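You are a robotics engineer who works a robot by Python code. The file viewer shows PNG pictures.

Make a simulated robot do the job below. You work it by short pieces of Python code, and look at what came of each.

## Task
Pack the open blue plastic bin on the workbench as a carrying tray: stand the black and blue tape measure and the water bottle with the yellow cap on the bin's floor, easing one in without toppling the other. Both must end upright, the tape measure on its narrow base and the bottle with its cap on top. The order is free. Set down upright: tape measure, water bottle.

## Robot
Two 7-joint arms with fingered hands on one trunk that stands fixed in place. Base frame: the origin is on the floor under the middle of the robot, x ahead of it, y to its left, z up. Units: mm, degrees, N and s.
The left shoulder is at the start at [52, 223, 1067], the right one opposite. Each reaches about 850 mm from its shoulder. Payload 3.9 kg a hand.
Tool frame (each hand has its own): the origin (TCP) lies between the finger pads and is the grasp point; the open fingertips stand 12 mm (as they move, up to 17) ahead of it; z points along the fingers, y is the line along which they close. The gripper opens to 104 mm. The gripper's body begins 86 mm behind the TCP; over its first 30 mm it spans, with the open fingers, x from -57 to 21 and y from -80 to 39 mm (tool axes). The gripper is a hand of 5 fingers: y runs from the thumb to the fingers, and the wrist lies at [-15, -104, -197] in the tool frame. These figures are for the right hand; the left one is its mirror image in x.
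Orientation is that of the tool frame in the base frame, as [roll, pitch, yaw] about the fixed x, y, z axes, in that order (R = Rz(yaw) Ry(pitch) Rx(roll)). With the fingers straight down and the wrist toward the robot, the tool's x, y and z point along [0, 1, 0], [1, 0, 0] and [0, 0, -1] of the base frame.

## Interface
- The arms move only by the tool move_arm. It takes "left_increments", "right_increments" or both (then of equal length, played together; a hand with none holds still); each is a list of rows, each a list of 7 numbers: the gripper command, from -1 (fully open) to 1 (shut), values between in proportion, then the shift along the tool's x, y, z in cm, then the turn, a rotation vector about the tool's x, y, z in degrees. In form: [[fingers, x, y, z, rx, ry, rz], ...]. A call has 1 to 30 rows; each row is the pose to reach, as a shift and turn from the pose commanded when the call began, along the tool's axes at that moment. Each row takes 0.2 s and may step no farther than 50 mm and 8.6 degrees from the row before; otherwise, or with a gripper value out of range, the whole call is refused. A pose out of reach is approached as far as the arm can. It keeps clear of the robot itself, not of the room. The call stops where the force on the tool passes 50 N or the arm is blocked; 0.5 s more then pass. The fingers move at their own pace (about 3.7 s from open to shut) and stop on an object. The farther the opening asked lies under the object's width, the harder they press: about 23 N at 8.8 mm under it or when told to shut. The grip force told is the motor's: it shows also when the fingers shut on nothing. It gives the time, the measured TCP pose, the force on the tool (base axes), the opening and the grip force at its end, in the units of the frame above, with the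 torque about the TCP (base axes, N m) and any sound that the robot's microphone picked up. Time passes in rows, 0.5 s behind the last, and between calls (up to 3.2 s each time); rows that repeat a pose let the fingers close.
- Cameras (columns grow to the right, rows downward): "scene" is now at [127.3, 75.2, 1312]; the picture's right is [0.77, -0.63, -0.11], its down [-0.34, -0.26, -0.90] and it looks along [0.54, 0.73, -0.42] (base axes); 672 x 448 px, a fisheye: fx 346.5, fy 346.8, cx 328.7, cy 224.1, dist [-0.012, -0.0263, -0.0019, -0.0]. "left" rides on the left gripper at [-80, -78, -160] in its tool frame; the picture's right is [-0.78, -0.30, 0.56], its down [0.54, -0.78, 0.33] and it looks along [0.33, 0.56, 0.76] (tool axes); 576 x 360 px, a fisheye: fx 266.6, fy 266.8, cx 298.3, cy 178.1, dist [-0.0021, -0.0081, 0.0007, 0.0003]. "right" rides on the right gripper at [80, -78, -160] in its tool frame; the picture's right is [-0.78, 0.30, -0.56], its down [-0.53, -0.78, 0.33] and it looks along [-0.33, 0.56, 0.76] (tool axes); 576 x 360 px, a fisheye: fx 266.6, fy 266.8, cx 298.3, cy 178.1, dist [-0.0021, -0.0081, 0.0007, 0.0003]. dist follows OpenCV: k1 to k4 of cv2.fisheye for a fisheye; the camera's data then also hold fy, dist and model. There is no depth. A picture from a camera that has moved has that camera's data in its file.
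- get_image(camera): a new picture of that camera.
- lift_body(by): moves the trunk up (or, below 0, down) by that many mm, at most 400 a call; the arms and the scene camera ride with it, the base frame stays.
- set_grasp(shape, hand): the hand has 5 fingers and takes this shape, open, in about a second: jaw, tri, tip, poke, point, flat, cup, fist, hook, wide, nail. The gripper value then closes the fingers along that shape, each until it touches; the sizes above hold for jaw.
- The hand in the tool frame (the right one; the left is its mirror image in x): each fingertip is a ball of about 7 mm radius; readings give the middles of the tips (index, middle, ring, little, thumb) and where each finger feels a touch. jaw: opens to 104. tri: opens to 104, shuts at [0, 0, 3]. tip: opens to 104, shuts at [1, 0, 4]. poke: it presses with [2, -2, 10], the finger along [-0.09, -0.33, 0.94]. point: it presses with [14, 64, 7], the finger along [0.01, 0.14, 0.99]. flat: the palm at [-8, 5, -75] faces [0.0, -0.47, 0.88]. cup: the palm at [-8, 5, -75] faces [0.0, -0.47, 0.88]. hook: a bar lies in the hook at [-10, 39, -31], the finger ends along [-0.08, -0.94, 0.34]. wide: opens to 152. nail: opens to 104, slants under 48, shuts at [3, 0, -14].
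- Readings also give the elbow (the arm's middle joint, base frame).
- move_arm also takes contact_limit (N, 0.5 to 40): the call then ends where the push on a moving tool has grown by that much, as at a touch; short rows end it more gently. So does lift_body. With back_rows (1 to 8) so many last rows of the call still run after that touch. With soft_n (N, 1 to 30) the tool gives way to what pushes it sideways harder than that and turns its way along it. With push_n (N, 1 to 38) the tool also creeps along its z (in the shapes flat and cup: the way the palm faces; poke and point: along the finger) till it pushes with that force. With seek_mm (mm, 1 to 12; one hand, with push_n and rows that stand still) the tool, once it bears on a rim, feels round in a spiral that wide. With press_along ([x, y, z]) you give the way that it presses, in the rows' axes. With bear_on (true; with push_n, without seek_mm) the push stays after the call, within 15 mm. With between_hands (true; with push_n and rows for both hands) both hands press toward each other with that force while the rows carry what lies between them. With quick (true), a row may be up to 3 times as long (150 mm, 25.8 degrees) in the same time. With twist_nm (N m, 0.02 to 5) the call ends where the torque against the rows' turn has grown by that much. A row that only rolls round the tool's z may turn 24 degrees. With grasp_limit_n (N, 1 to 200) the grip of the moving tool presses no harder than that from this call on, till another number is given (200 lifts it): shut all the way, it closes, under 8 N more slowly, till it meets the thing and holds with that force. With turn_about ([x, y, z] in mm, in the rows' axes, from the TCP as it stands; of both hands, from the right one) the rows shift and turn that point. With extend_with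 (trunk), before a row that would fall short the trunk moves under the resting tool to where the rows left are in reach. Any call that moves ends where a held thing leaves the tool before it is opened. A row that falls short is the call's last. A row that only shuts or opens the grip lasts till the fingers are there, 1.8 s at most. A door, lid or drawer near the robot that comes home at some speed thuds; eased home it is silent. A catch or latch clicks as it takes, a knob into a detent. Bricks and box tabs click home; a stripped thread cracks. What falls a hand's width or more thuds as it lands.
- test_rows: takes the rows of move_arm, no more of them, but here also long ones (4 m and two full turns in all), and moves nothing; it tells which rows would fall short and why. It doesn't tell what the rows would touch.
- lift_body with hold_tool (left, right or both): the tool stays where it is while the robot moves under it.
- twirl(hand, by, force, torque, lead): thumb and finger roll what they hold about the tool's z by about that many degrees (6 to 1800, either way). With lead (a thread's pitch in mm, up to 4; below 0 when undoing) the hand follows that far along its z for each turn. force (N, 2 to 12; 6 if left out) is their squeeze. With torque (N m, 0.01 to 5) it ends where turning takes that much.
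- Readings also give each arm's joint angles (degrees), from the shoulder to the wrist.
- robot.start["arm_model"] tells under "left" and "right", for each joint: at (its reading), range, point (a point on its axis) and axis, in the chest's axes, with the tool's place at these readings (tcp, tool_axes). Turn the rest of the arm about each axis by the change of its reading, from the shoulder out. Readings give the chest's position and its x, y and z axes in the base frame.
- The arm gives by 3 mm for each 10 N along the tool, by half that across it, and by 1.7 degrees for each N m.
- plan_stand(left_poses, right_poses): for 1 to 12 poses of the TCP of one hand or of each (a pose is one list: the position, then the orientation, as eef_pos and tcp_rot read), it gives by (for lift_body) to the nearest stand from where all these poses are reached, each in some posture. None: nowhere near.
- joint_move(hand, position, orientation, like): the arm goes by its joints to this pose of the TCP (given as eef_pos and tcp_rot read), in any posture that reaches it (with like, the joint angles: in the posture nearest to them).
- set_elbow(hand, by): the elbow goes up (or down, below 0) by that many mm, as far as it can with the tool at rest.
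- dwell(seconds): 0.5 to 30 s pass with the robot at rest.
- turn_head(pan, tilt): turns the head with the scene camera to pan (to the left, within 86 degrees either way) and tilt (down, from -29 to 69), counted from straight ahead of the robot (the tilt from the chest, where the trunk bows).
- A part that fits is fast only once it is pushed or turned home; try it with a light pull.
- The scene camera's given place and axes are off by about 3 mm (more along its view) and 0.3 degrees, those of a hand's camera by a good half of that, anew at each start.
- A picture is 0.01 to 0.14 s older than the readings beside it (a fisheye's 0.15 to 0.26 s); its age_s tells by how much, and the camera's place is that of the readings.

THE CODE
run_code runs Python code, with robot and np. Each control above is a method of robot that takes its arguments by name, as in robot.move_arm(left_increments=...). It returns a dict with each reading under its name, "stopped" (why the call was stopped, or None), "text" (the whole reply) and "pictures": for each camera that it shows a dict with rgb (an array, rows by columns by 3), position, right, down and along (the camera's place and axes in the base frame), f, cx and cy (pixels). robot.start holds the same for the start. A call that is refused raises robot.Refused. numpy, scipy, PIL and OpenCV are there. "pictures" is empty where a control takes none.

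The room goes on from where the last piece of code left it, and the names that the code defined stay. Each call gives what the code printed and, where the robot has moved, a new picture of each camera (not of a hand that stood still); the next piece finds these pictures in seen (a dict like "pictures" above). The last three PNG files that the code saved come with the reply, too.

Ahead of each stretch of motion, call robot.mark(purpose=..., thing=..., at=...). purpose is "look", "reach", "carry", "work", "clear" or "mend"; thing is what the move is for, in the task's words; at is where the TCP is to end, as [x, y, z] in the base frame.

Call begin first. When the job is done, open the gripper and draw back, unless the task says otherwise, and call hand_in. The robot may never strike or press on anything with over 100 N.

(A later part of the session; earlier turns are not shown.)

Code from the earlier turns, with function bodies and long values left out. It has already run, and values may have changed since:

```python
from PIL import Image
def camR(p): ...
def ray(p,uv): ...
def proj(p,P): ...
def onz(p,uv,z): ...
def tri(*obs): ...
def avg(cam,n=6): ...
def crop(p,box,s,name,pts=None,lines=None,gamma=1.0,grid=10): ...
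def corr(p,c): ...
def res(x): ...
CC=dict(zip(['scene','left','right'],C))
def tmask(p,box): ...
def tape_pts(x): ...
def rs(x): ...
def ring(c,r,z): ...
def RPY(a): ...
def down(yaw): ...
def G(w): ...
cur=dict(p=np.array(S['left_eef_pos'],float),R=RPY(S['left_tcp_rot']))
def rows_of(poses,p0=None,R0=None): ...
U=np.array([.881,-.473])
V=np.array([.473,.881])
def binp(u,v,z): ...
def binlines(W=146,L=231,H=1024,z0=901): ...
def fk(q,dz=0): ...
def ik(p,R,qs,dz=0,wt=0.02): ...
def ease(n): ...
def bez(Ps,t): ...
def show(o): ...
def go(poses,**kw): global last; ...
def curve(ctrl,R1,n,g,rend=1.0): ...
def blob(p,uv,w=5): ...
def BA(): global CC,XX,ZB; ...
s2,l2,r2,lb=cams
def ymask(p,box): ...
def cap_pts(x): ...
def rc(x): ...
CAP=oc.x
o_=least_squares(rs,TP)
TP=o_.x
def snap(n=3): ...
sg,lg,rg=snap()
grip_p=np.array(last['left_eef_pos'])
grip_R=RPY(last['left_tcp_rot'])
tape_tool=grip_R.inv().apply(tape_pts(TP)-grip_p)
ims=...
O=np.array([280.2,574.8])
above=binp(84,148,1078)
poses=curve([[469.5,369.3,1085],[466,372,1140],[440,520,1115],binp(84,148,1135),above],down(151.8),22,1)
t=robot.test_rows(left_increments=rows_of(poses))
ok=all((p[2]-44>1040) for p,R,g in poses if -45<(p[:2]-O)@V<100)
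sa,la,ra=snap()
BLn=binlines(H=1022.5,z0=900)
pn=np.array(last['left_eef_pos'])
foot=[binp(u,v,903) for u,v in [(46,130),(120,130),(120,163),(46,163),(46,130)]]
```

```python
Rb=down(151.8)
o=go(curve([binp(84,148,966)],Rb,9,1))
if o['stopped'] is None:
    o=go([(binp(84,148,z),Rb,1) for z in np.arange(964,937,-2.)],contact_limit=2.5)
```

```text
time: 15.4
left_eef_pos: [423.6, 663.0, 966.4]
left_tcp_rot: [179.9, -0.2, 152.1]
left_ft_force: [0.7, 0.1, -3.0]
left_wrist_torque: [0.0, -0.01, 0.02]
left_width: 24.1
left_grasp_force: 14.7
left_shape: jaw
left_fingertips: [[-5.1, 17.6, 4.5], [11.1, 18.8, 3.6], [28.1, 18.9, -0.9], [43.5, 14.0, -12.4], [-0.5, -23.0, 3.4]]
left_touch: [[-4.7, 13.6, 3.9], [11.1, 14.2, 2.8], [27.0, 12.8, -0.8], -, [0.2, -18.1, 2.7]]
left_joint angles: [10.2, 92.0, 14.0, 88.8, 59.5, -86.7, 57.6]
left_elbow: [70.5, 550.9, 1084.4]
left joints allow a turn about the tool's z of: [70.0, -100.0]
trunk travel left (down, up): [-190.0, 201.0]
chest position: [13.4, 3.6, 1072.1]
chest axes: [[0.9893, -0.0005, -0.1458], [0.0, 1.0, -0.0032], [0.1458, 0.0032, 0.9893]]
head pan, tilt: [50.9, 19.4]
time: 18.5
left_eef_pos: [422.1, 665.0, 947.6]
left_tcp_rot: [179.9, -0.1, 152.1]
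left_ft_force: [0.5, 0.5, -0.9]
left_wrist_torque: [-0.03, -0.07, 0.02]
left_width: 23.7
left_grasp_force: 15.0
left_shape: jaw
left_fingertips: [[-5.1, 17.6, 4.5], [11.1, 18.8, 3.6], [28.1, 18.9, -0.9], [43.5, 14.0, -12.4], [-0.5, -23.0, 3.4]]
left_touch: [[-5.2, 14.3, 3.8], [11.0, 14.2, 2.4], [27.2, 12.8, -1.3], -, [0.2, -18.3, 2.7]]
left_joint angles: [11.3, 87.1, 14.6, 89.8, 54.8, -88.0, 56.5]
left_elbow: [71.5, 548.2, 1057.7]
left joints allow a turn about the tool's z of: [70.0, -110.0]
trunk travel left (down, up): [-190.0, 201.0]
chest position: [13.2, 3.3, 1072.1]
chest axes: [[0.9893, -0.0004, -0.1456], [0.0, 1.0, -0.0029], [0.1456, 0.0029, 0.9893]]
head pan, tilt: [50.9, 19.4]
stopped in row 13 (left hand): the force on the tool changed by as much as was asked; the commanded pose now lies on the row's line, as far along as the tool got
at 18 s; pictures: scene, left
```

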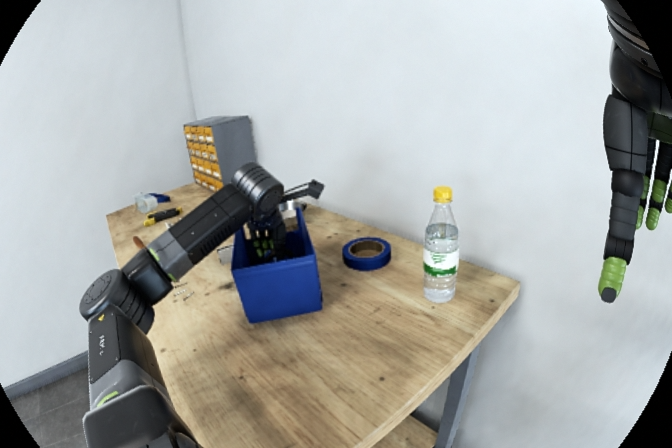

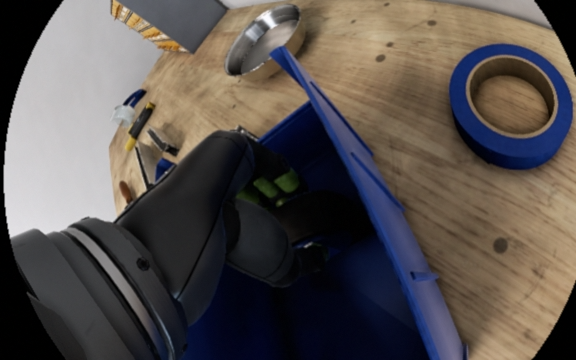

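```python
p=cur['p'].copy();R=cur['R']
robot.mark(purpose='clear',thing='tape measure',at=[float(p[0]),float(p[1]),1050.])
o=go([(p,R,G(56))]*2)
if o['left_width']>50 and o['stopped'] is None:
    o=go(curve([[p[0],p[1],1045]],R,8,G(56)))
```

```text
time: 20.0
left_eef_pos: [422.0, 664.9, 947.5]
left_tcp_rot: [179.9, -0.2, 152.1]
left_ft_force: [0.3, -0.1, 0.5]
left_mean force: [0.1, 0.07, 0.11]
left_wrist_torque: [-0.01, 0.01, 0.02]
left_width: 55.6
left_grasp_force: 0.0
left_shape: jaw
left_fingertips: [[-5.9, 35.5, 3.7], [10.1, 35.6, 3.7], [28.0, 34.4, -0.1], [41.5, 35.6, -13.0], [0.0, -35.4, 3.0]]
left_joint angles: [11.3, 87.2, 14.5, 89.8, 54.8, -87.9, 56.6]
left_elbow: [71.1, 549.5, 1054.6]
left joints allow a turn about the tool's z of: [70.0, -110.0]
trunk travel left (down, up): [-190.0, 201.0]
chest position: [13.1, 3.2, 1072.1]
chest axes: [[0.9894, -0.0004, -0.1455], [0.0, 1.0, -0.0028], [0.1455, 0.0027, 0.9894]]
head pan, tilt: [50.9, 19.4]
time: 22.1
left_eef_pos: [422.3, 663.7, 1044.6]
left_tcp_rot: [179.9, -0.2, 152.1]
left_ft_force: [-0.3, -0.5, -0.2]
left_wrist_torque: [0.01, 0.0, 0.03]
left_width: 55.6
left_grasp_force: 0.0
left_shape: jaw
left_fingertips: [[-5.9, 35.5, 3.7], [10.1, 35.6, 3.7], [28.0, 34.4, -0.1], [42.1, 37.9, -12.2], [0.0, -35.4, 3.0]]
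left_joint angles: [6.9, 104.4, 16.9, 82.7, 71.5, -86.1, 55.2]
left_elbow: [73.7, 536.8, 1154.0]
left joints allow a turn about the tool's z of: [100.0, -90.0]
trunk travel left (down, up): [-190.0, 201.0]
chest position: [13.1, 3.1, 1072.1]
chest axes: [[0.9894, -0.0004, -0.1455], [0.0, 1.0, -0.0027], [0.1455, 0.0027, 0.9894]]
head pan, tilt: [50.9, 19.4]
at 22 s; pictures: scene, left
```

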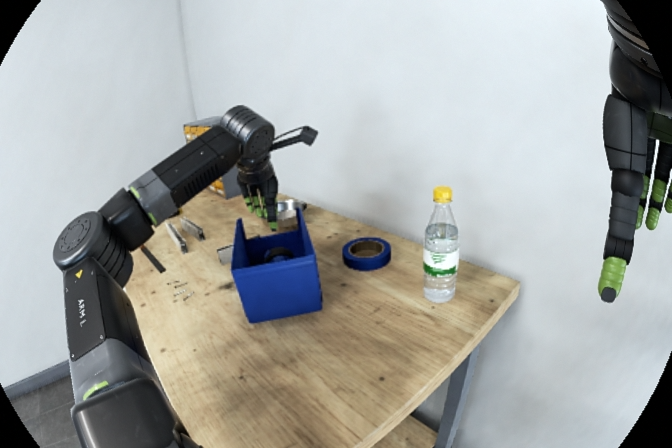

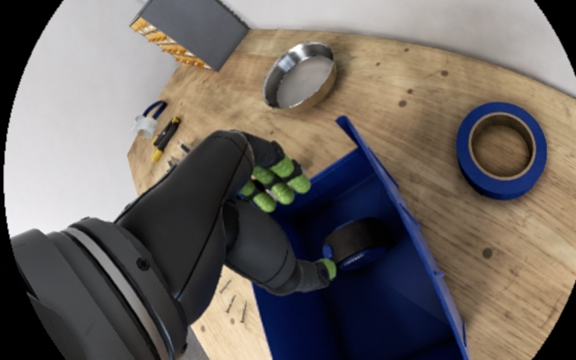

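```python
sc,lc,rc_=snap()
tape_now=RPY([179.9,-.1,152.1]).apply(tape_tool+[0,-3,0])+[422.1,665,947.6]
crop(lc,(240,110,490,360),4,'a.png',lines=BLn+[ring(binp(73,62,0),32,903)],pts=tape_now,gamma=.45,grid=0)
robot.mark(purpose='reach',thing='water bottle',at=[588,371,1108])
o=robot.lift_body(by=140);show(o);last=o
cur['p']=np.array(o['left_eef_pos'],float);cur['R']=RPY(o['left_tcp_rot'])
for yw in (115,130):
    key2=[([588,371,1160],yw),([588,371,1108],yw),([588,371,1262],yw),(binp(73,62,1262),135),(binp(73,62,1110),135)]
    print(robot.test_rows(left_increments=rows_of([(p,down(y),0) for p,y in key2]))['text'])
```

```text
time: 24.3
left_eef_pos: [421.4, 665.1, 1185.8]
left_tcp_rot: [179.8, -0.2, 152.1]
left_ft_force: [-0.2, 0.9, 0.2]
left_wrist_torque: [-0.04, 0.0, 0.0]
left_width: 55.6
left_grasp_force: 0.1
left_shape: jaw
left_fingertips: [[-5.9, 35.5, 3.7], [10.1, 35.6, 3.7], [28.0, 34.4, -0.1], [42.1, 37.9, -12.2], [0.0, -35.4, 3.0]]
left_joint angles: [-13.1, 112.4, 17.7, 76.1, 79.4, -76.6, 57.4]
left_elbow: [64.4, 524.9, 1339.1]
trunk travel left (down, up): [-330.0, 61.0]
chest position: [-25.4, 4.3, 1215.4]
chest axes: [[0.9999, -0.0001, -0.0158], [0.0, 1.0, -0.0028], [0.0158, 0.0028, 0.9999]]
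head pan, tilt: [50.8, 19.4]
every row is in reach
left fingertips at the last pose, as now bent (base frame): [[404.0, 614.0, 1105.0], [392.0, 626.0, 1105.0], [380.0, 638.0, 1109.0], [372.0, 651.0, 1121.0], [349.0, 569.0, 1107.0]]
every row is in reach
left fingertips at the last pose, as now bent (base frame): [[404.0, 614.0, 1105.0], [392.0, 626.0, 1105.0], [380.0, 638.0, 1109.0], [372.0, 651.0, 1121.0], [349.0, 569.0, 1107.0]]
at 24 s; pictures: scene, right, left, a.png
```

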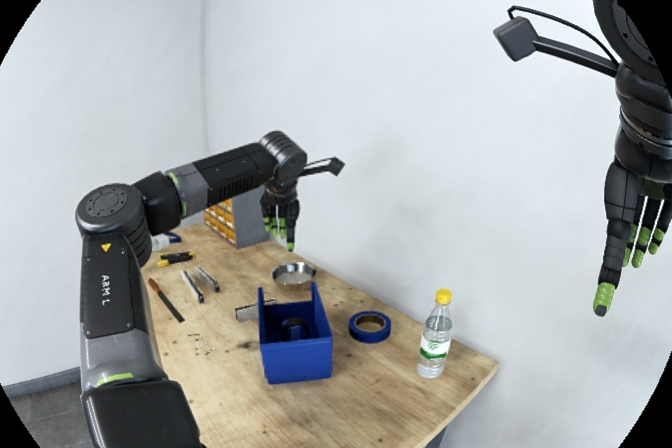

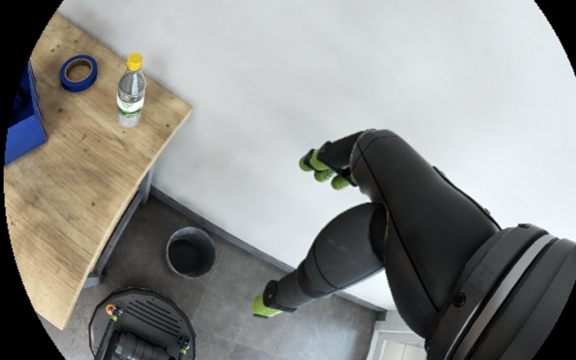

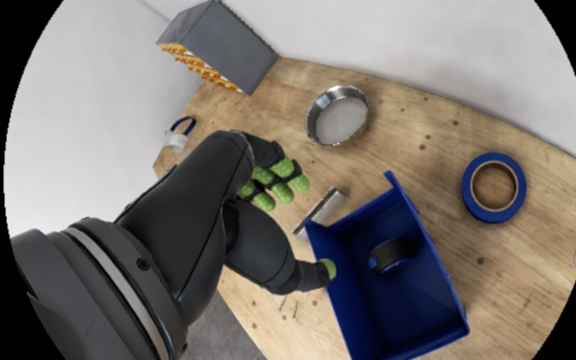

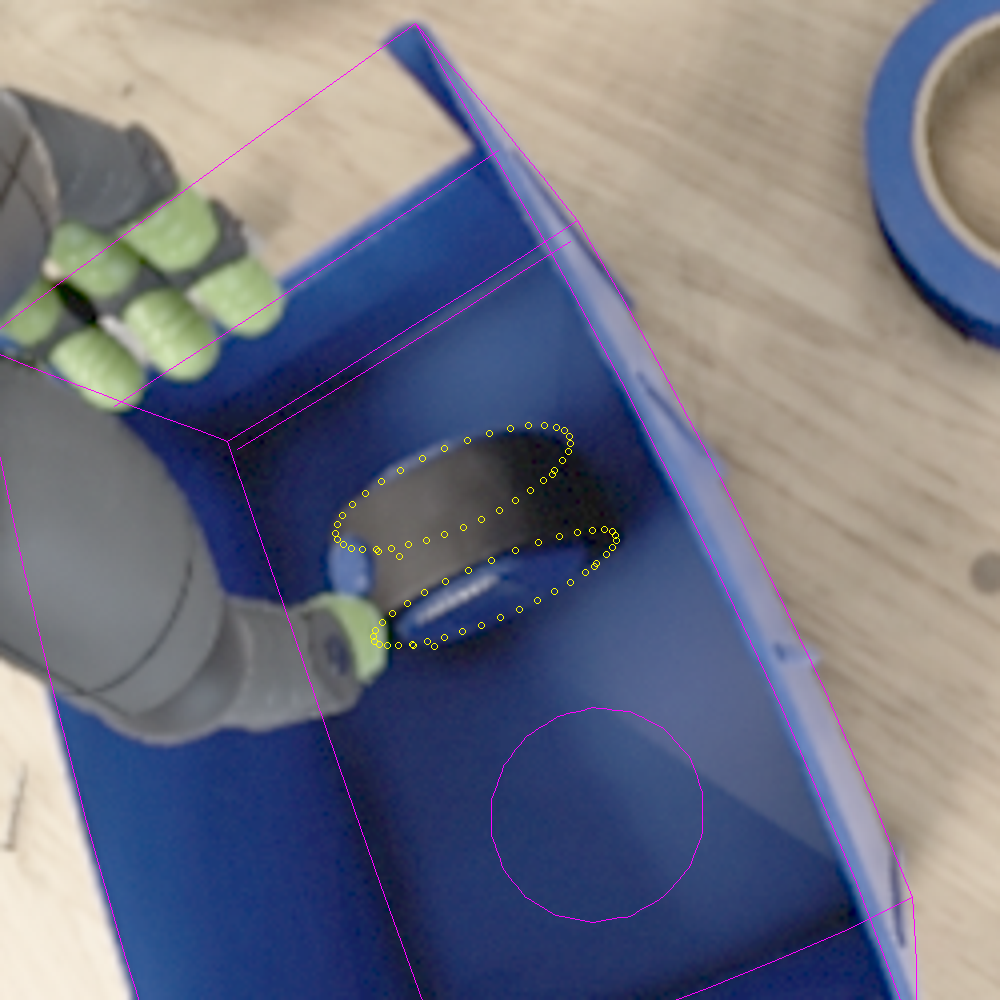

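```python
print('back edge',onz(s2,(360,222.5),899),onz(s2,(470,262),899))
chp=np.array(last['chest position']);chR=np.array(last['chest axes']).T
qn=np.array(last['left_joint angles']);print(fk(qn)[0])
for yw in (100,110,120):
    q=qn.copy()
    for p,y in [([588,371,1160],yw),([588,371,1108],yw),([588,371,1200],yw),([520,440,1262],yw+10),(binp(73,62,1262),135),(binp(73,62,1110),135)]:
        q,e=ik(np.array(p,float),down(y),q);print(np.array(p),y,q,round(e,1))
sd,ld,rd=snap()
ims=[crop(p,b,10,None,lines=[ring(CAP,15,CAP[3]),ring(CAP,15,CAP[4])],grid=0) for p,b in zip((sd,rd),[(420,275,470,325),(110,40,160,90)])]
Image.fromarray(np.hstack([np.array(i) for i in ims])).save('a.png')
```

```text
back edge [723.2 731.6 899. ] [729.3 380.8 899. ]
[ 420.8  664.1 1186.7]
[ 588  371 1160] 100 [-43.5 134.3  41.3  79.6 100.4 -53.2  37.1] 0.0
[ 588  371 1108] 100 [-47.  133.2  38.9  83.2  95.5 -47.3  42.3] 0.0
[ 588  371 1200] 100 [-41.6 135.7  43.8  75.6 103.5 -58.1  33.4] 0.0
[ 520  440 1262] 110 [-27.1 127.8  39.9  79.9 100.4 -70.   36.4] 0.0
[ 373.8  594.9 1262. ] 135 [ -4.6 101.7  38.8  88.6  74.4 -96.9  41.9] 0.0
[ 373.8  594.9 1110. ] 135 [-11.4  80.2  38.5 103.4  57.3 -92.6  45.3] 0.0
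[ 588  371 1160] 110 [-42.5 137.2  39.   80.4  96.6 -55.9  50.6] 0.0
[ 588  371 1108] 110 [-46.1 136.3  36.7  84.   91.4 -50.6  56.5] 0.0
[ 588  371 1200] 110 [-40.7 138.3  41.6  76.5  99.8 -60.6  46.4] 0.0
[ 520  440 1262] 120 [-26.5 130.7  37.5  80.5  97.8 -72.2  48. ] 0.0
[ 373.8  594.9 1262. ] 135 [ -2.2 102.3  35.6  88.6  75.3 -96.1  42.2] 0.0
[ 373.8  594.9 1110. ] 135 [ -9.5  79.8  37.1 103.4  56.8 -93.2  45. ] 0.0
[ 588  371 1160] 120 [-42.4 140.4  37.6  80.2  94.5 -59.9  62.5] 0.0
[ 588  371 1108] 120 [-46.  139.5  35.4  83.8  89.5 -54.9  68.6] 0.0
[ 588  371 1200] 120 [-40.5 141.3  40.   76.2  97.5 -64.2  57.9] 0.0
[ 520  440 1262] 130 [-26.9 134.   35.9  80.1  96.4 -75.4  58.7] 0.0
[ 373.8  594.9 1262. ] 135 [ -0.8 102.8  33.6  88.6  75.8 -95.5  42.3] 0.0
[ 373.8  594.9 1110. ] 135 [ -8.4  79.5  36.3 103.4  56.5 -93.4  44.8] 0.0
at 24 s; pictures: a.png
```

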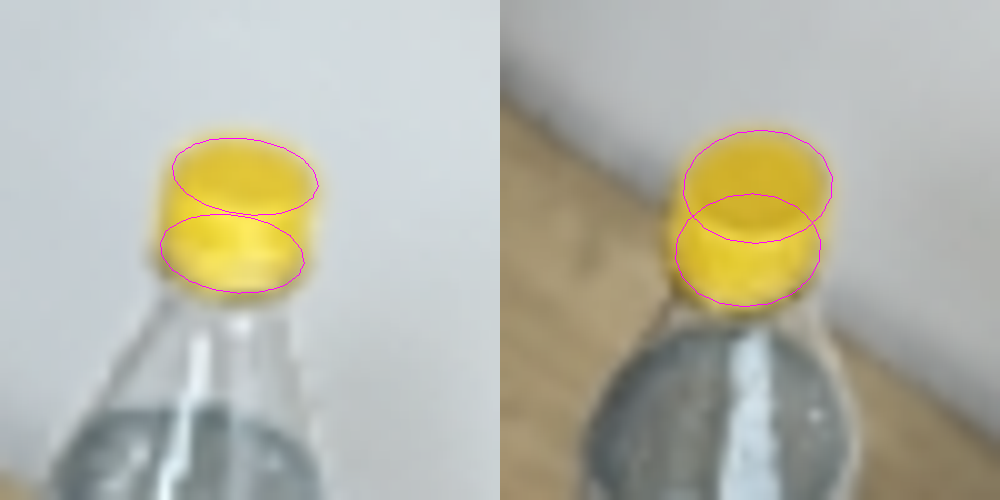

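```python
Rg=down(115)
tgb=np.array([CAP[0],CAP[1],1108])-Rg.apply([2,-1,0])
pre=tgb+[0,0,34]
poses=curve([[500,520,1195],[tgb[0],tgb[1],1195],pre],Rg,15,G(62))
t=robot.test_rows(left_increments=rows_of(poses));print(t['text'])
if 'every row' in t['text']:
    o=go(poses)
    se,le,re_=snap()
    ims=[crop(p,b,6,None,lines=[ring(CAP,15,CAP[3]),ring(CAP,15,CAP[4])],pts=RPY(o['left_tcp_rot']).apply(o['left_fingertips'])+o['left_eef_pos'],grid=0) for p,b in zip((se,le,re_),[(400,210,490,330),(260,170,390,290),(100,0,180,120)])]
    Image.fromarray(np.hstack([np.array(i) for i in ims])).save('a.png');print(pre)
```

```text
every row is in reach
left fingertips at the last pose, as now bent (base frame): [[624.0, 377.0, 1138.0], [617.0, 393.0, 1138.0], [610.0, 408.0, 1142.0], [607.0, 422.0, 1154.0], [557.0, 353.0, 1139.0]]
time: 27.7
left_eef_pos: [590.1, 369.7, 1142.7]
left_tcp_rot: [180.0, 0.2, 114.8]
left_ft_force: [0.2, -0.3, -0.1]
left_wrist_torque: [0.0, -0.03, -0.02]
left_width: 61.5
left_grasp_force: 0.0
left_shape: jaw
left_fingertips: [[-5.7, 38.3, 3.9], [11.0, 37.4, 3.5], [28.3, 38.7, 0.0], [42.1, 40.9, -11.8], [0.0, -38.3, 3.2]]
left_joint angles: [-43.3, 138.4, 37.7, 82.1, 93.4, -56.1, 59.1]
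left_elbow: [204.4, 429.6, 1386.3]
left joints allow a turn about the tool's z of: [90.0, -50.0]
trunk travel left (down, up): [-330.0, 61.0]
chest position: [-23.9, 2.2, 1214.3]
chest axes: [[0.9999, -0.0001, -0.0163], [0.0, 1.0, -0.0018], [0.0163, 0.0018, 0.9999]]
head pan, tilt: [50.9, 19.4]
[ 589.5  369.3 1142. ]
at 28 s; pictures: scene, left, a.png
```

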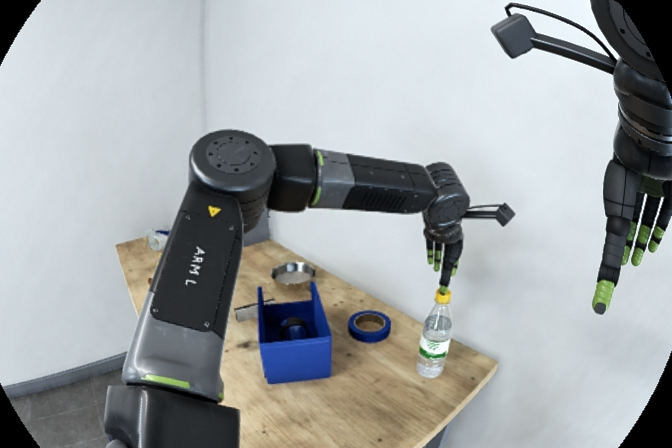

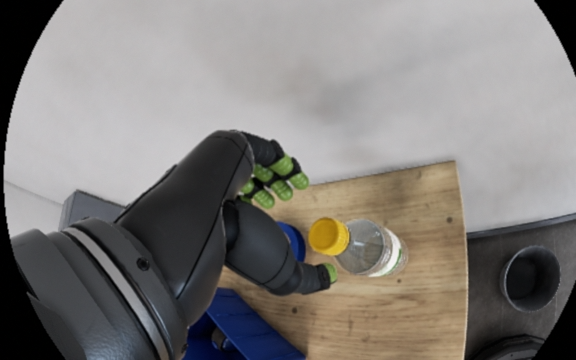

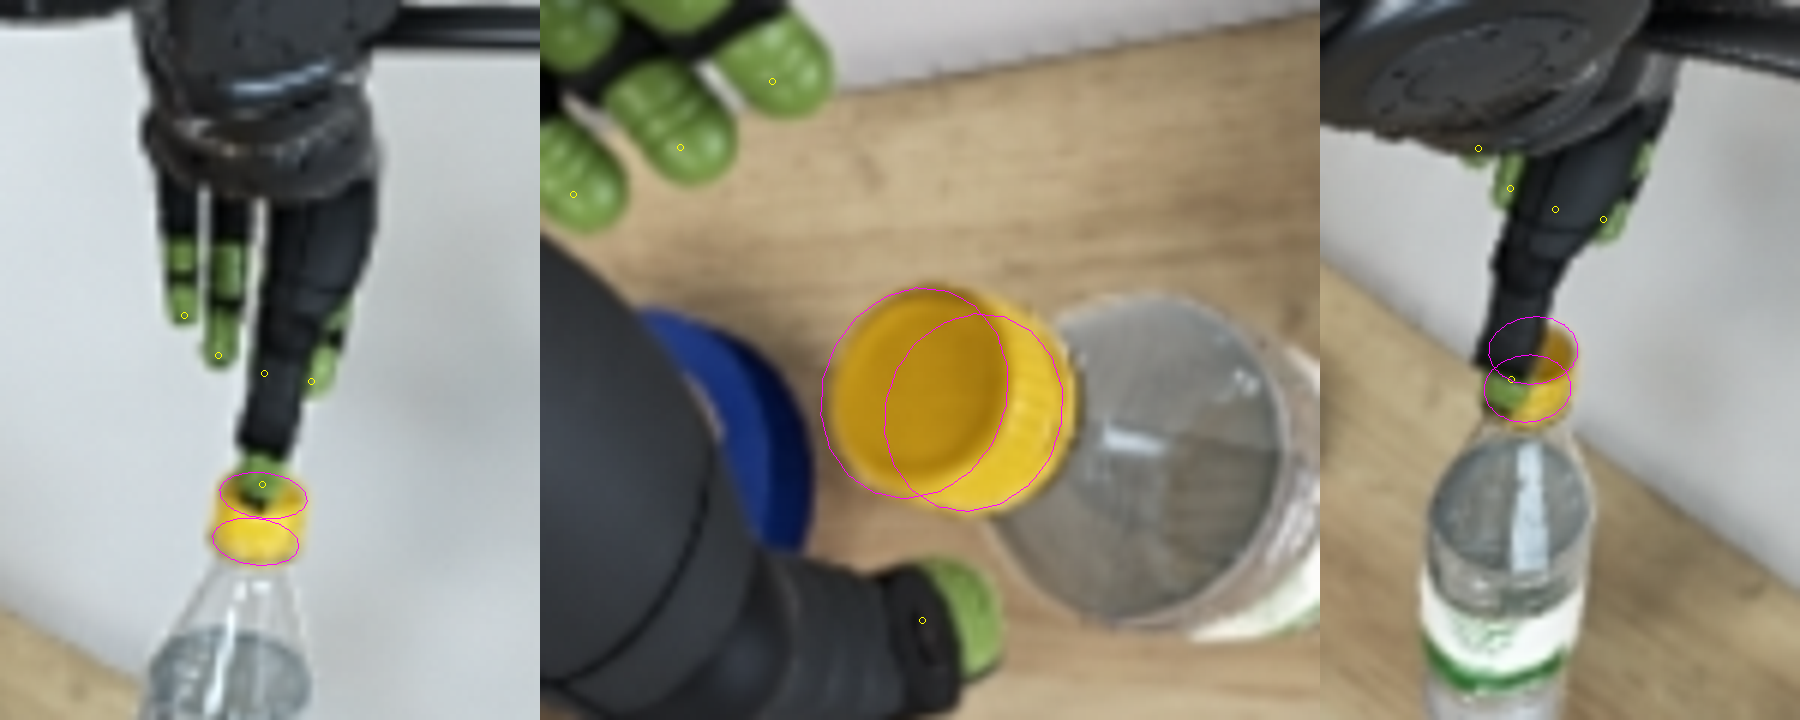

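```python
tg2=tgb+[-0.3,-0.6,-1.0]
o=go(curve([tg2],Rg,5,G(48))+[(tg2,Rg,1)]*2,grasp_limit_n=22)
sf,lf,rf=snap()
ims=[crop(p,b,6,None,lines=[ring(CAP,15,CAP[3]),ring(CAP,15,CAP[4])],pts=RPY(o['left_tcp_rot']).apply(o['left_fingertips'])+o['left_eef_pos'],grid=0) for p,b in zip((sf,lf,rf),[(400,230,490,350),(250,160,380,280),(100,10,180,130)])]
Image.fromarray(np.hstack([np.array(i) for i in ims])).save('a.png')
```

```text
time: 31.0
left_eef_pos: [589.2, 368.2, 1107.8]
left_tcp_rot: [179.9, 0.2, 114.9]
left_ft_force: [-0.5, 0.0, 0.3]
left_mean force: [-0.27, -0.1, 0.14]
left_wrist_torque: [-0.04, -0.06, -0.05]
left_width: 22.0
left_grasp_force: 15.3
left_shape: jaw
left_fingertips: [[-5.8, 17.4, 3.4], [11.9, 17.5, 4.0], [27.9, 12.0, -0.7], [42.9, 13.9, -12.2], [-0.2, -21.1, 3.3]]
left_touch: [[-3.8, 13.3, 4.5], [9.1, 13.3, 5.2], -, -, [-0.1, -16.6, 3.1]]
left_joint angles: [-45.7, 137.9, 36.0, 84.5, 89.9, -52.5, 63.3]
left_elbow: [209.2, 435.4, 1376.3]
left joints allow a turn about the tool's z of: [90.0, -50.0]
trunk travel left (down, up): [-330.0, 61.0]
chest position: [-24.0, 2.1, 1214.3]
chest axes: [[0.9999, 0.0, -0.0162], [0.0, 1.0, -0.0016], [0.0162, 0.0016, 0.9999]]
head pan, tilt: [50.9, 19.4]
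at 31 s; pictures: scene, left, a.png
```

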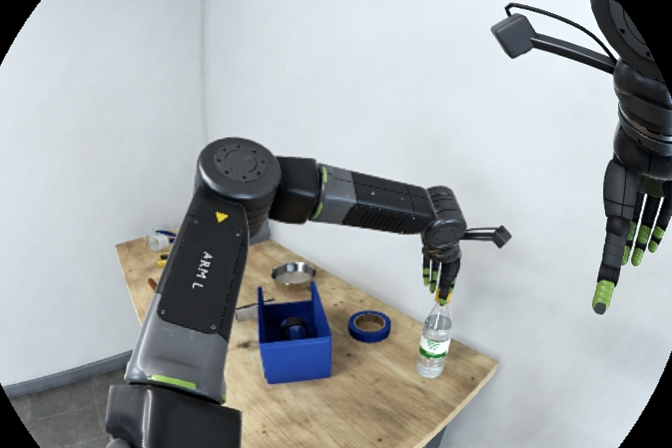

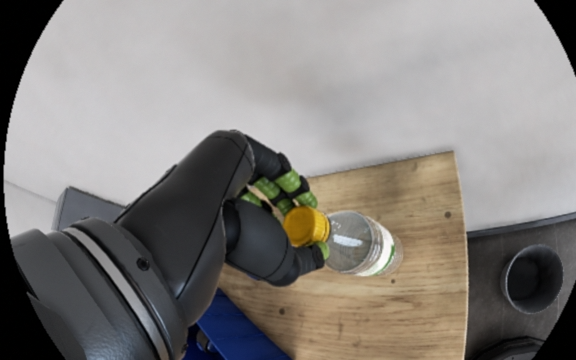

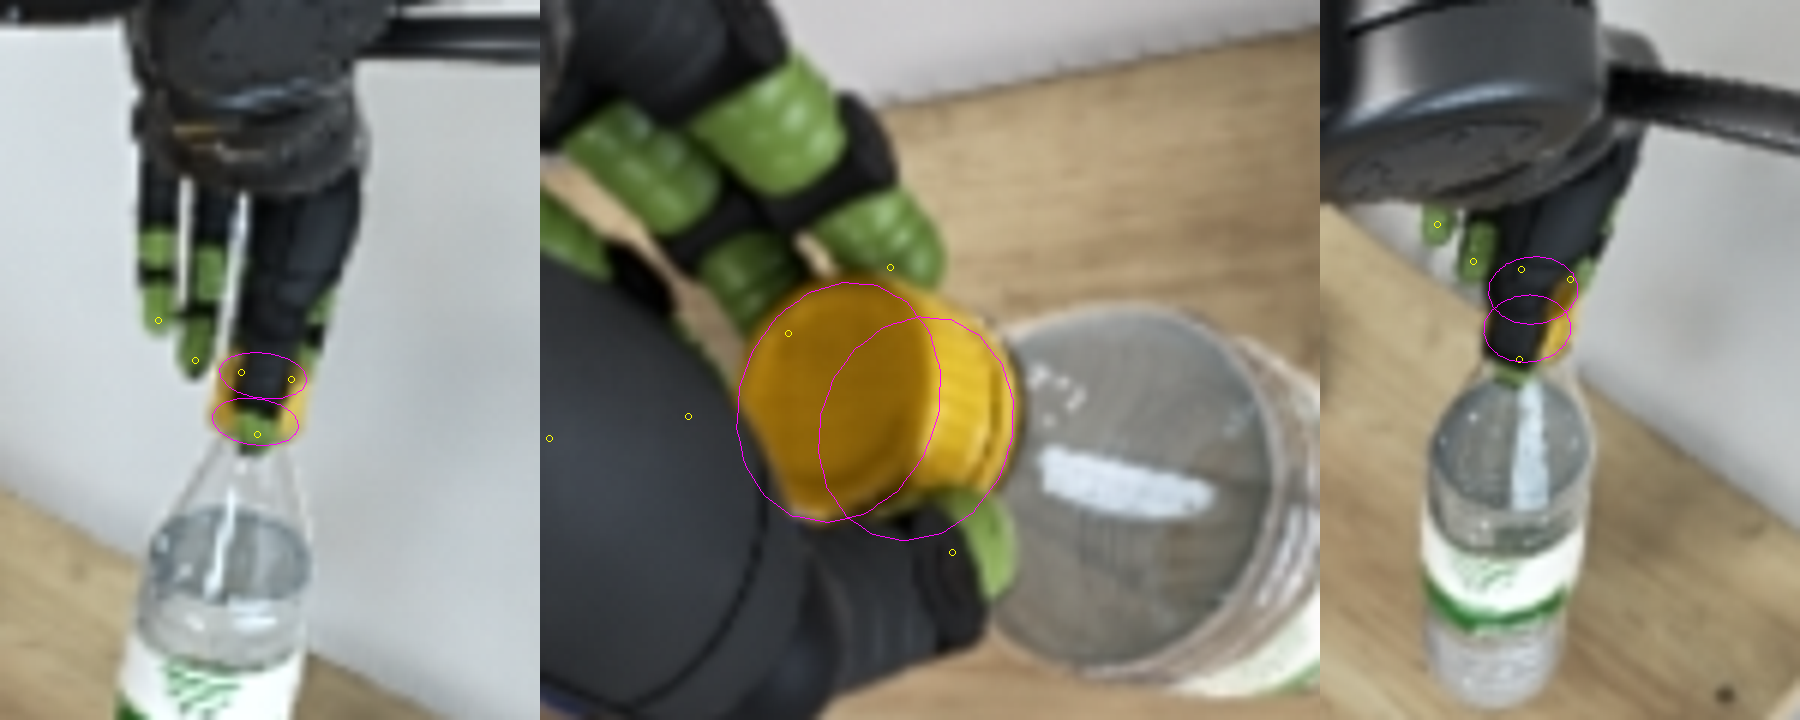

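```python
place=binp(73,66,1111)
robot.mark(purpose='carry',thing='water bottle',at=place.round().tolist())
bg_p=np.array(last['left_eef_pos']);bg_R=RPY(last['left_tcp_rot'])
BL2=[ring(CAP,15,CAP[3]),ring(CAP,15,CAP[4]),ring(CAP,30,1043),ring(CAP,30,903)]
BLt=[bg_R.inv().apply(np.array(L)-bg_p) for L in BL2]
o=go(curve([tg2+[0,0,22]],Rg,6,1),grasp_limit_n=200)
def held(o): return [RPY(o['left_tcp_rot']).apply(L)+o['left_eef_pos'] for L in BLt]
sh,lh,rh=snap()
ims=[crop(p,b,5,None,lines=held(o),grid=0) for p,b in zip((sh,lh,rh),[(395,255,480,385),(270,170,420,300),(100,20,170,150)])]
Image.fromarray(np.hstack([np.array(i) for i in ims])).save('a.png')
def ycen(p,box=(270,190,350,265)):
    x0,y0,x1,y1=box;a=p['rgb'][y0:y1,x0:x1].astype(float);m=(a[...,2]<0.45*a[...,0])&(a[...,0]>a[...,1]*1.05)&(a[...,0]>70);yy,xx=np.nonzero(m);return round(xx.mean()+x0,2),round(yy.mean()+y0,2),len(xx)
print(ycen(lf),ycen(lh))
```

```text
time: 32.6
left_eef_pos: [589.8, 367.1, 1130.9]
left_tcp_rot: [-179.9, 0.2, 114.9]
left_ft_force: [0.1, -0.5, -3.8]
left_wrist_torque: [-0.02, -0.01, -0.01]
left_width: 18.4
left_grasp_force: 23.2
left_shape: jaw
left_fingertips: [[-5.8, 17.4, 3.4], [11.9, 17.5, 4.0], [28.6, 11.1, 0.4], [41.4, 13.1, -11.8], [-0.2, -21.1, 3.3]]
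left_touch: [[-4.2, 13.0, 4.0], [9.6, 12.5, 4.6], -, -, [0.6, -16.1, 2.7]]
left_joint angles: [-44.1, 138.4, 37.0, 83.3, 92.3, -54.8, 60.9]
left_elbow: [202.1, 432.2, 1381.0]
left joints allow a turn about the tool's z of: [90.0, -50.0]
trunk travel left (down, up): [-330.0, 61.0]
chest position: [-23.5, 2.2, 1215.8]
chest axes: [[0.9999, 0.0, -0.0169], [0.0, 1.0, -0.002], [0.0169, 0.002, 0.9999]]
head pan, tilt: [50.9, 19.4]
(np.float64(305.32), np.float64(225.56), 1454) (np.float64(305.85), np.float64(225.46), 1363)
at 33 s; pictures: scene, left, a.png
```

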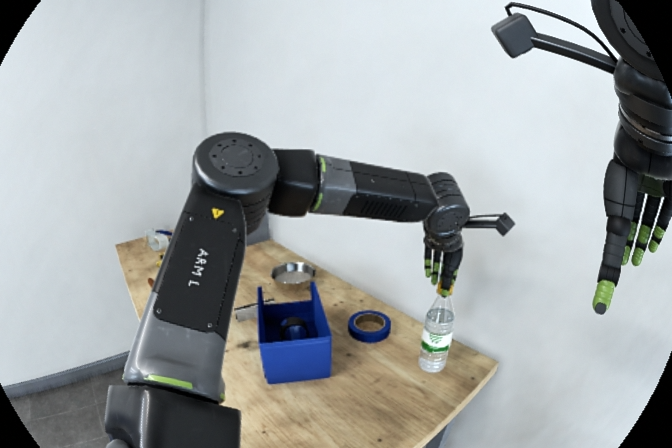

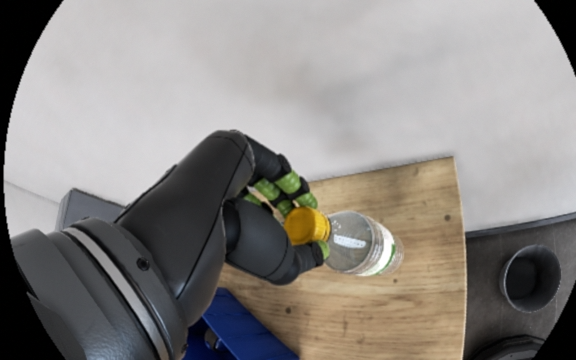

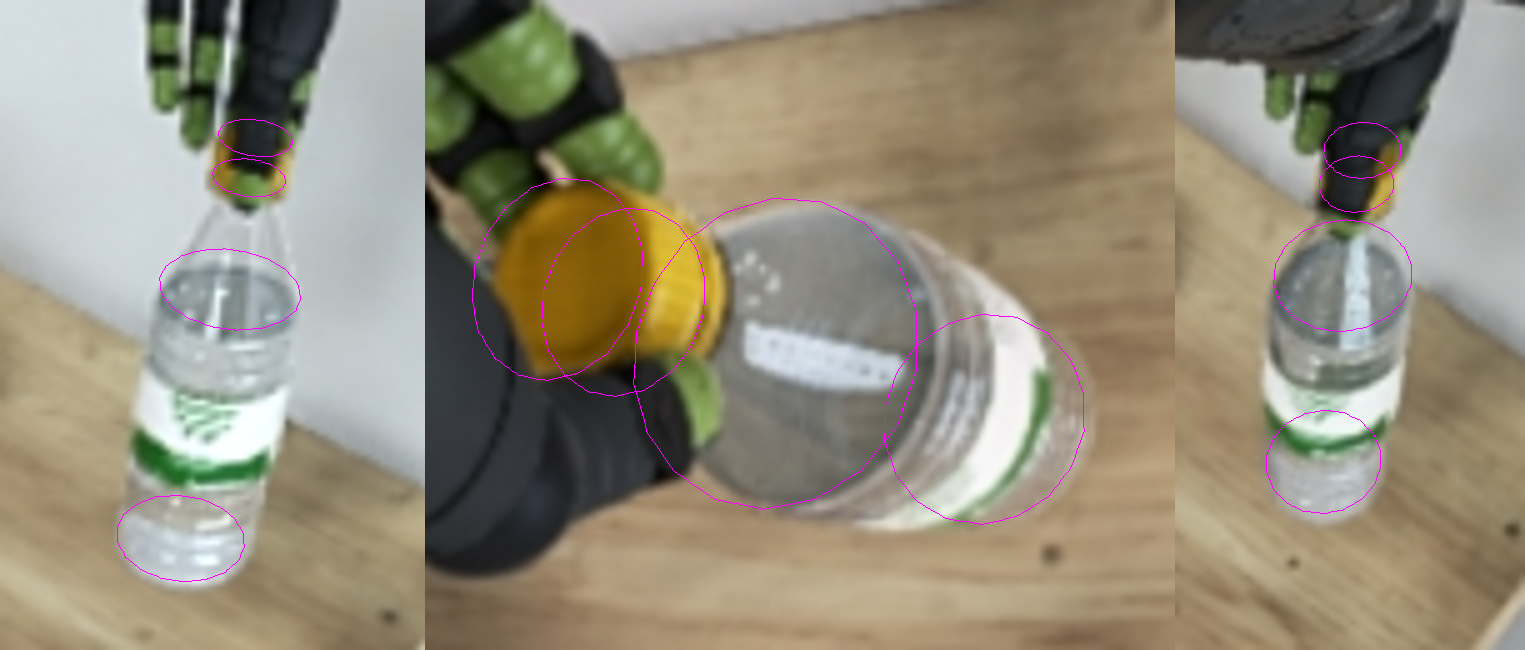

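```python
Rp=down(132)
pl=binp(73,66,0)-Rp.apply([2,-1,0])
poses=curve([[tg2[0],tg2[1],1240],[555,405,1285],[pl[0]+15,pl[1]-15,1275],[pl[0],pl[1],1254]],Rp,28,1)
clr=[]
for p,R,g in poses:
    u,v=(p[:2]-O)@U,(p[:2]-O)@V
    if u<146+60 and v>-60: clr.append(p[2]-210-1023)
print(np.array(clr))
t=robot.test_rows(left_increments=rows_of(poses));print(t['text'])
if 'every row' in t['text'] and min(clr)>18:
    o=go(poses)
    si,li,ri=snap();print(ycen(li))
    ims=[crop(p,b,4,None,lines=held(o)+BLn+[ring(binp(73,66,0),31,903)],gamma=.6,grid=0) for p,b in zip((si,li),[(240,190,360,400),(260,140,460,350)])]
    Image.fromarray(np.hstack([np.array(i) for i in ims])).save('a.png')
```

```text
[35.4 35.8 35.1 33.7 31.9 29.7 27.5 25.4 23.6 22.2 21.3 21. ]
every row is in reach
left fingertips at the last pose, as now bent (base frame): [[395.0, 604.0, 1249.0], [383.0, 618.0, 1249.0], [368.0, 625.0, 1253.0], [360.0, 637.0, 1265.0], [363.0, 583.0, 1250.0]]
time: 39.0
left_eef_pos: [377.1, 596.7, 1252.9]
left_tcp_rot: [-179.8, 0.1, 131.5]
left_ft_force: [0.2, -0.8, -4.6]
left_wrist_torque: [-0.02, 0.02, 0.0]
left_width: 18.5
left_grasp_force: 22.4
left_shape: jaw
left_fingertips: [[-5.9, 15.9, 4.4], [11.9, 17.5, 4.0], [28.6, 11.1, 0.4], [41.4, 13.1, -11.8], [-0.2, -21.1, 3.3]]
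left_touch: [[-4.0, 13.1, 4.7], [10.0, 12.5, 3.9], -, -, [-0.9, -15.7, 2.5]]
left_joint angles: [4.9, 103.9, 25.1, 88.5, 79.2, -91.3, 39.5]
left_elbow: [27.0, 537.3, 1300.8]
left joints allow a turn about the tool's z of: [100.0, -110.0]
trunk travel left (down, up): [-330.0, 61.0]
chest position: [-24.7, 4.4, 1216.4]
chest axes: [[0.9999, -0.0001, -0.0155], [0.0, 1.0, -0.0031], [0.0155, 0.0031, 0.9999]]
head pan, tilt: [50.9, 19.4]
(np.float64(305.5), np.float64(225.81), 1413)
at 39 s; pictures: scene, left, a.png
```

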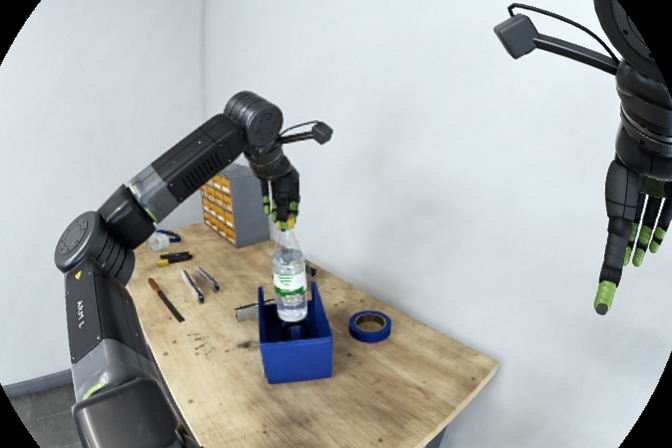

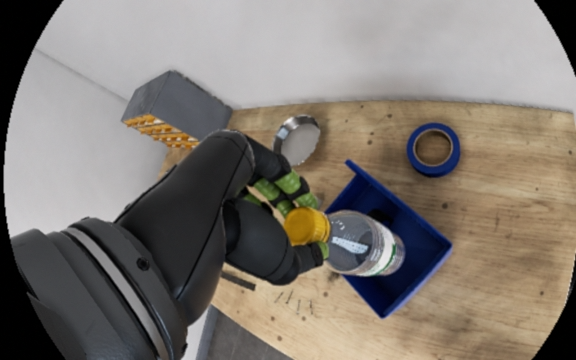

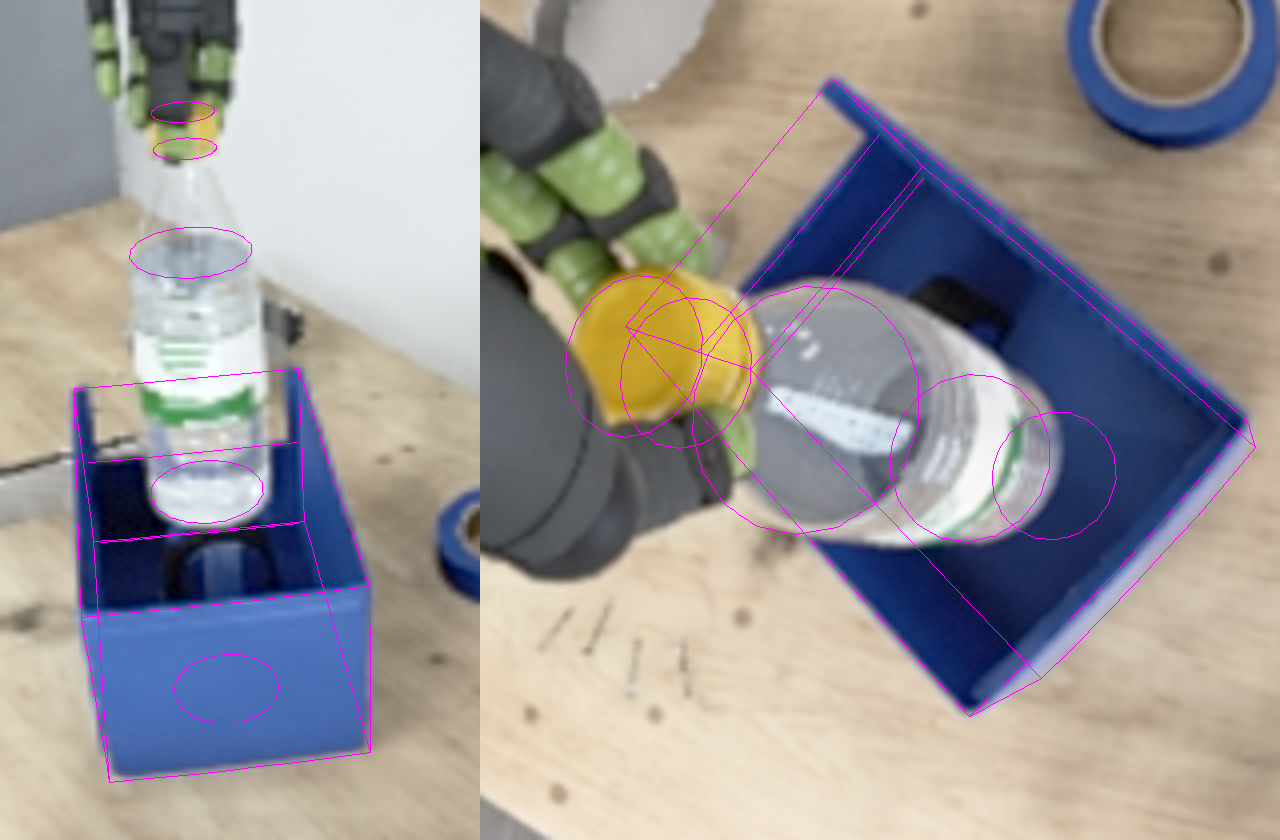

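```python
o=go(curve([[pl[0],pl[1],1128]],Rp,12,1))
if o['stopped'] is None and o['left_ft_force'][2]<-2.5:
    o=go([([pl[0],pl[1],z],Rp,1) for z in np.arange(1126,1101,-1.5)],contact_limit=3.5)
    sj,lj,rj=snap();print(ycen(lj))
    ims=[crop(p,b,4,None,lines=held(o)+BLn,gamma=.6,grid=0) for p,b in zip((sj,lj),[(240,190,360,400),(260,110,490,320)])]
    Image.fromarray(np.hstack([np.array(i) for i in ims])).save('a.png')
```

```text
time: 42.0
left_eef_pos: [377.8, 597.0, 1127.8]
left_tcp_rot: [-179.7, 0.1, 132.0]
left_ft_force: [0.1, 0.1, -4.9]
left_wrist_torque: [0.02, 0.02, -0.02]
left_width: 18.5
left_grasp_force: 22.7
left_shape: jaw
left_fingertips: [[-5.9, 15.9, 4.4], [11.9, 17.5, 4.0], [28.6, 11.1, 0.4], [41.4, 13.1, -11.8], [-0.2, -21.1, 3.3]]
left_touch: [[-2.6, 12.6, 3.4], [9.6, 12.7, 3.5], -, -, [-0.2, -16.1, 3.2]]
left_joint angles: [8.4, 77.8, 25.8, 101.1, 55.8, -97.5, 38.6]
left_elbow: [36.5, 542.3, 1158.4]
left joints allow a turn about the tool's z of: [100.0, -140.0]
trunk travel left (down, up): [-330.0, 61.0]
chest position: [-24.7, 4.5, 1216.4]
chest axes: [[0.9999, 0.0, -0.0155], [0.0, 1.0, -0.0032], [0.0155, 0.0031, 0.9999]]
head pan, tilt: [50.9, 19.4]
time: 45.1
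left_eef_pos: [378.3, 595.6, 1113.1]
left_tcp_rot: [-179.7, 0.2, 132.0]
left_ft_force: [0.6, 0.5, -2.1]
left_wrist_torque: [0.0, -0.04, 0.01]
left_width: 20.0
left_grasp_force: 22.8
left_shape: jaw
left_fingertips: [[-5.9, 15.9, 4.4], [9.7, 16.6, 3.4], [28.6, 11.1, 0.4], [41.4, 13.1, -11.8], [1.3, -21.5, 2.9]]
left_touch: [[-3.8, 12.4, 4.2], [8.0, 13.2, 3.2], -, -, [1.4, -17.4, 2.7]]
left_joint angles: [6.9, 75.1, 27.0, 102.0, 53.6, -97.4, 38.0]
left_elbow: [42.2, 541.8, 1143.6]
left joints allow a turn about the tool's z of: [70.0, -150.0]
trunk travel left (down, up): [-330.0, 61.0]
chest position: [-24.8, 4.4, 1216.4]
chest axes: [[0.9999, 0.0, -0.0154], [0.0, 1.0, -0.003], [0.0154, 0.003, 0.9999]]
head pan, tilt: [50.9, 19.4]
stopped in row 13 (left hand): the force on the tool changed by as much as was asked; the commanded pose now lies on the row's line, as far along as the tool got
(np.float64(305.32), np.float64(226.69), 1440)
at 45 s; pictures: scene, left, a.png
```

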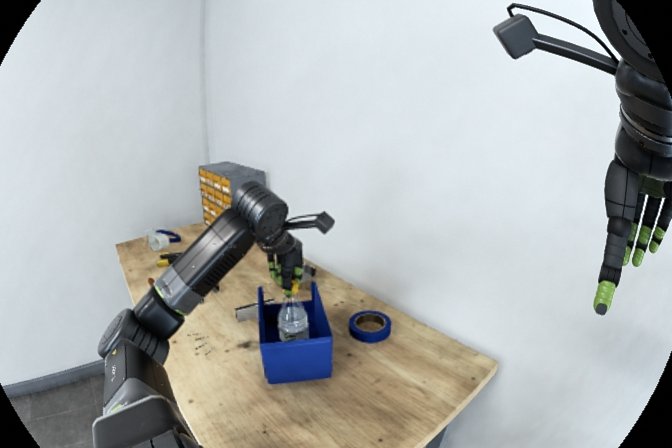

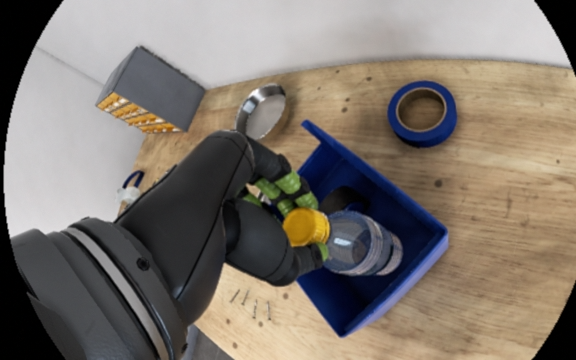

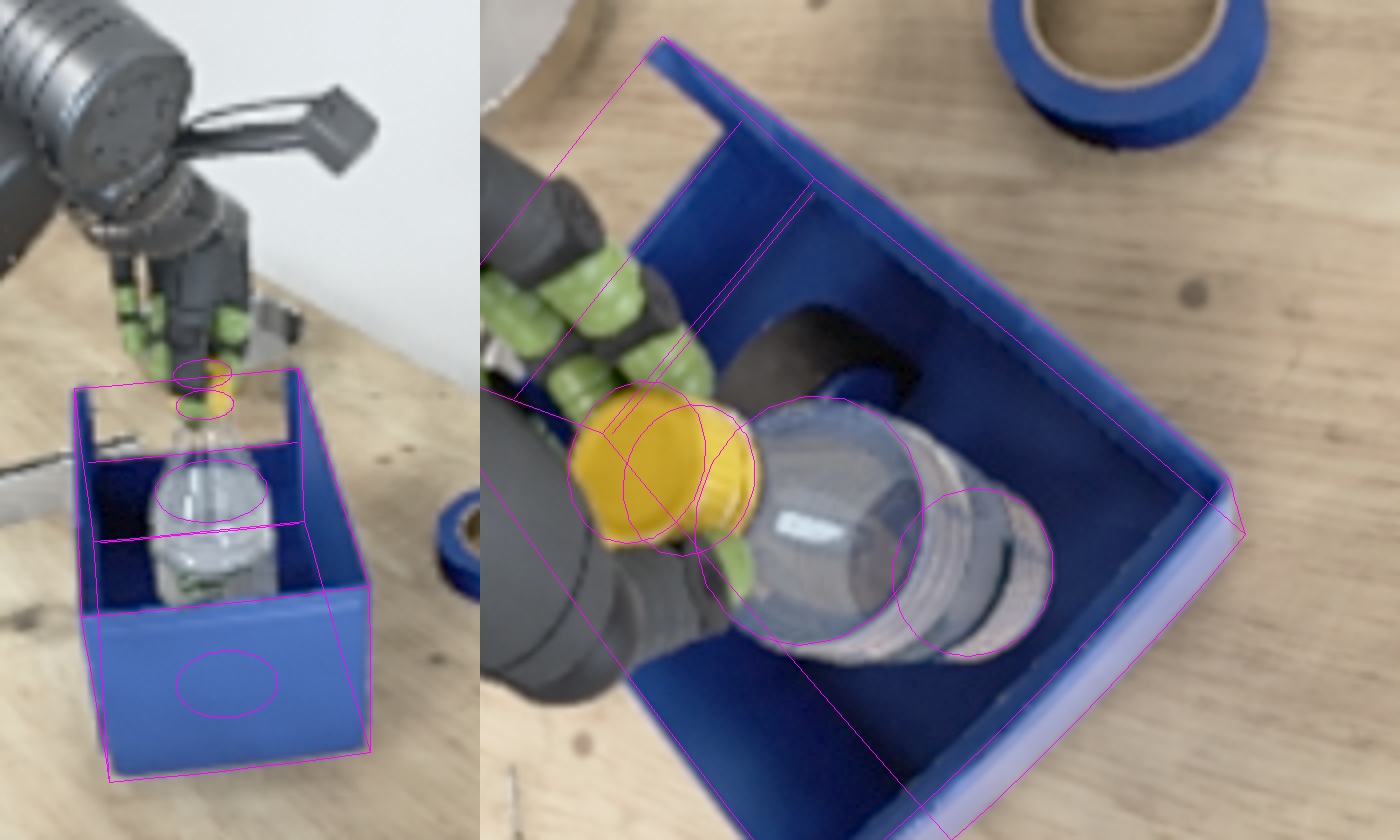

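```python
p=cur['p'].copy()-[0,0,0.7];R=cur['R']
end=p+[0,0,115]
robot.mark(purpose='clear',thing='water bottle',at=end.round().tolist())
o=go([(p,R,G(62))]*2)
if o['left_width']>48 and o['stopped'] is None:
    o=go(curve([end],R,9,-1))
    sk,lk,rk=snap()
    bc=p+R.apply([2,-1,0])
    Bf=[ring(bc,15,CAP[3]+4),ring(bc,15,CAP[4]+4),ring(bc,30,907)]
    crop(lk,(260,110,490,340),4,'a.png',lines=Bf+BLn,pts=tape_now,gamma=.55,grid=0)
    crop(sk,(100,150,520,420),3,'b.png',gamma=.8,grid=0)
```

```text
time: 46.8
left_eef_pos: [379.2, 596.4, 1111.6]
left_tcp_rot: [-179.8, 0.1, 132.1]
left_ft_force: [-0.7, -0.1, 0.1]
left_wrist_torque: [0.01, 0.01, 0.04]
left_width: 63.5
left_grasp_force: 0.1
left_shape: jaw
left_fingertips: [[-6.5, 37.5, 3.6], [11.0, 37.4, 4.1], [27.8, 38.3, 0.1], [41.6, 41.4, -11.6], [0.0, -39.8, 3.1]]
left_joint angles: [6.7, 74.9, 27.1, 102.0, 53.3, -97.3, 37.9]
left_elbow: [39.6, 542.3, 1141.4]
left joints allow a turn about the tool's z of: [70.0, -150.0]
trunk travel left (down, up): [-330.0, 61.0]
chest position: [-25.1, 3.9, 1216.4]
chest axes: [[0.9999, 0.0, -0.0152], [0.0, 1.0, -0.0026], [0.0152, 0.0026, 0.9999]]
head pan, tilt: [50.9, 19.4]
time: 49.4
left_eef_pos: [377.4, 594.2, 1225.7]
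left_tcp_rot: [-179.8, 0.2, 132.1]
left_ft_force: [0.6, 0.0, 0.5]
left_wrist_torque: [0.0, 0.01, 0.02]
left_width: 97.7
left_grasp_force: 0.1
left_shape: jaw
left_fingertips: [[-6.2, 56.8, 3.6], [11.1, 58.6, 4.0], [27.6, 60.4, -0.5], [43.0, 56.7, -18.5], [-0.9, -59.0, 2.3]]
left_joint angles: [9.6, 100.5, 19.3, 92.3, 76.3, -90.7, 41.7]
left_elbow: [22.5, 544.0, 1286.4]
left joints allow a turn about the tool's z of: [110.0, -120.0]
trunk travel left (down, up): [-330.0, 61.0]
chest position: [-25.1, 3.9, 1216.4]
chest axes: [[0.9999, 0.0, -0.0151], [0.0, 1.0, -0.0027], [0.0151, 0.0027, 0.9999]]
head pan, tilt: [50.9, 19.4]
at 50 s; pictures: scene, left, a.png, b.png
```

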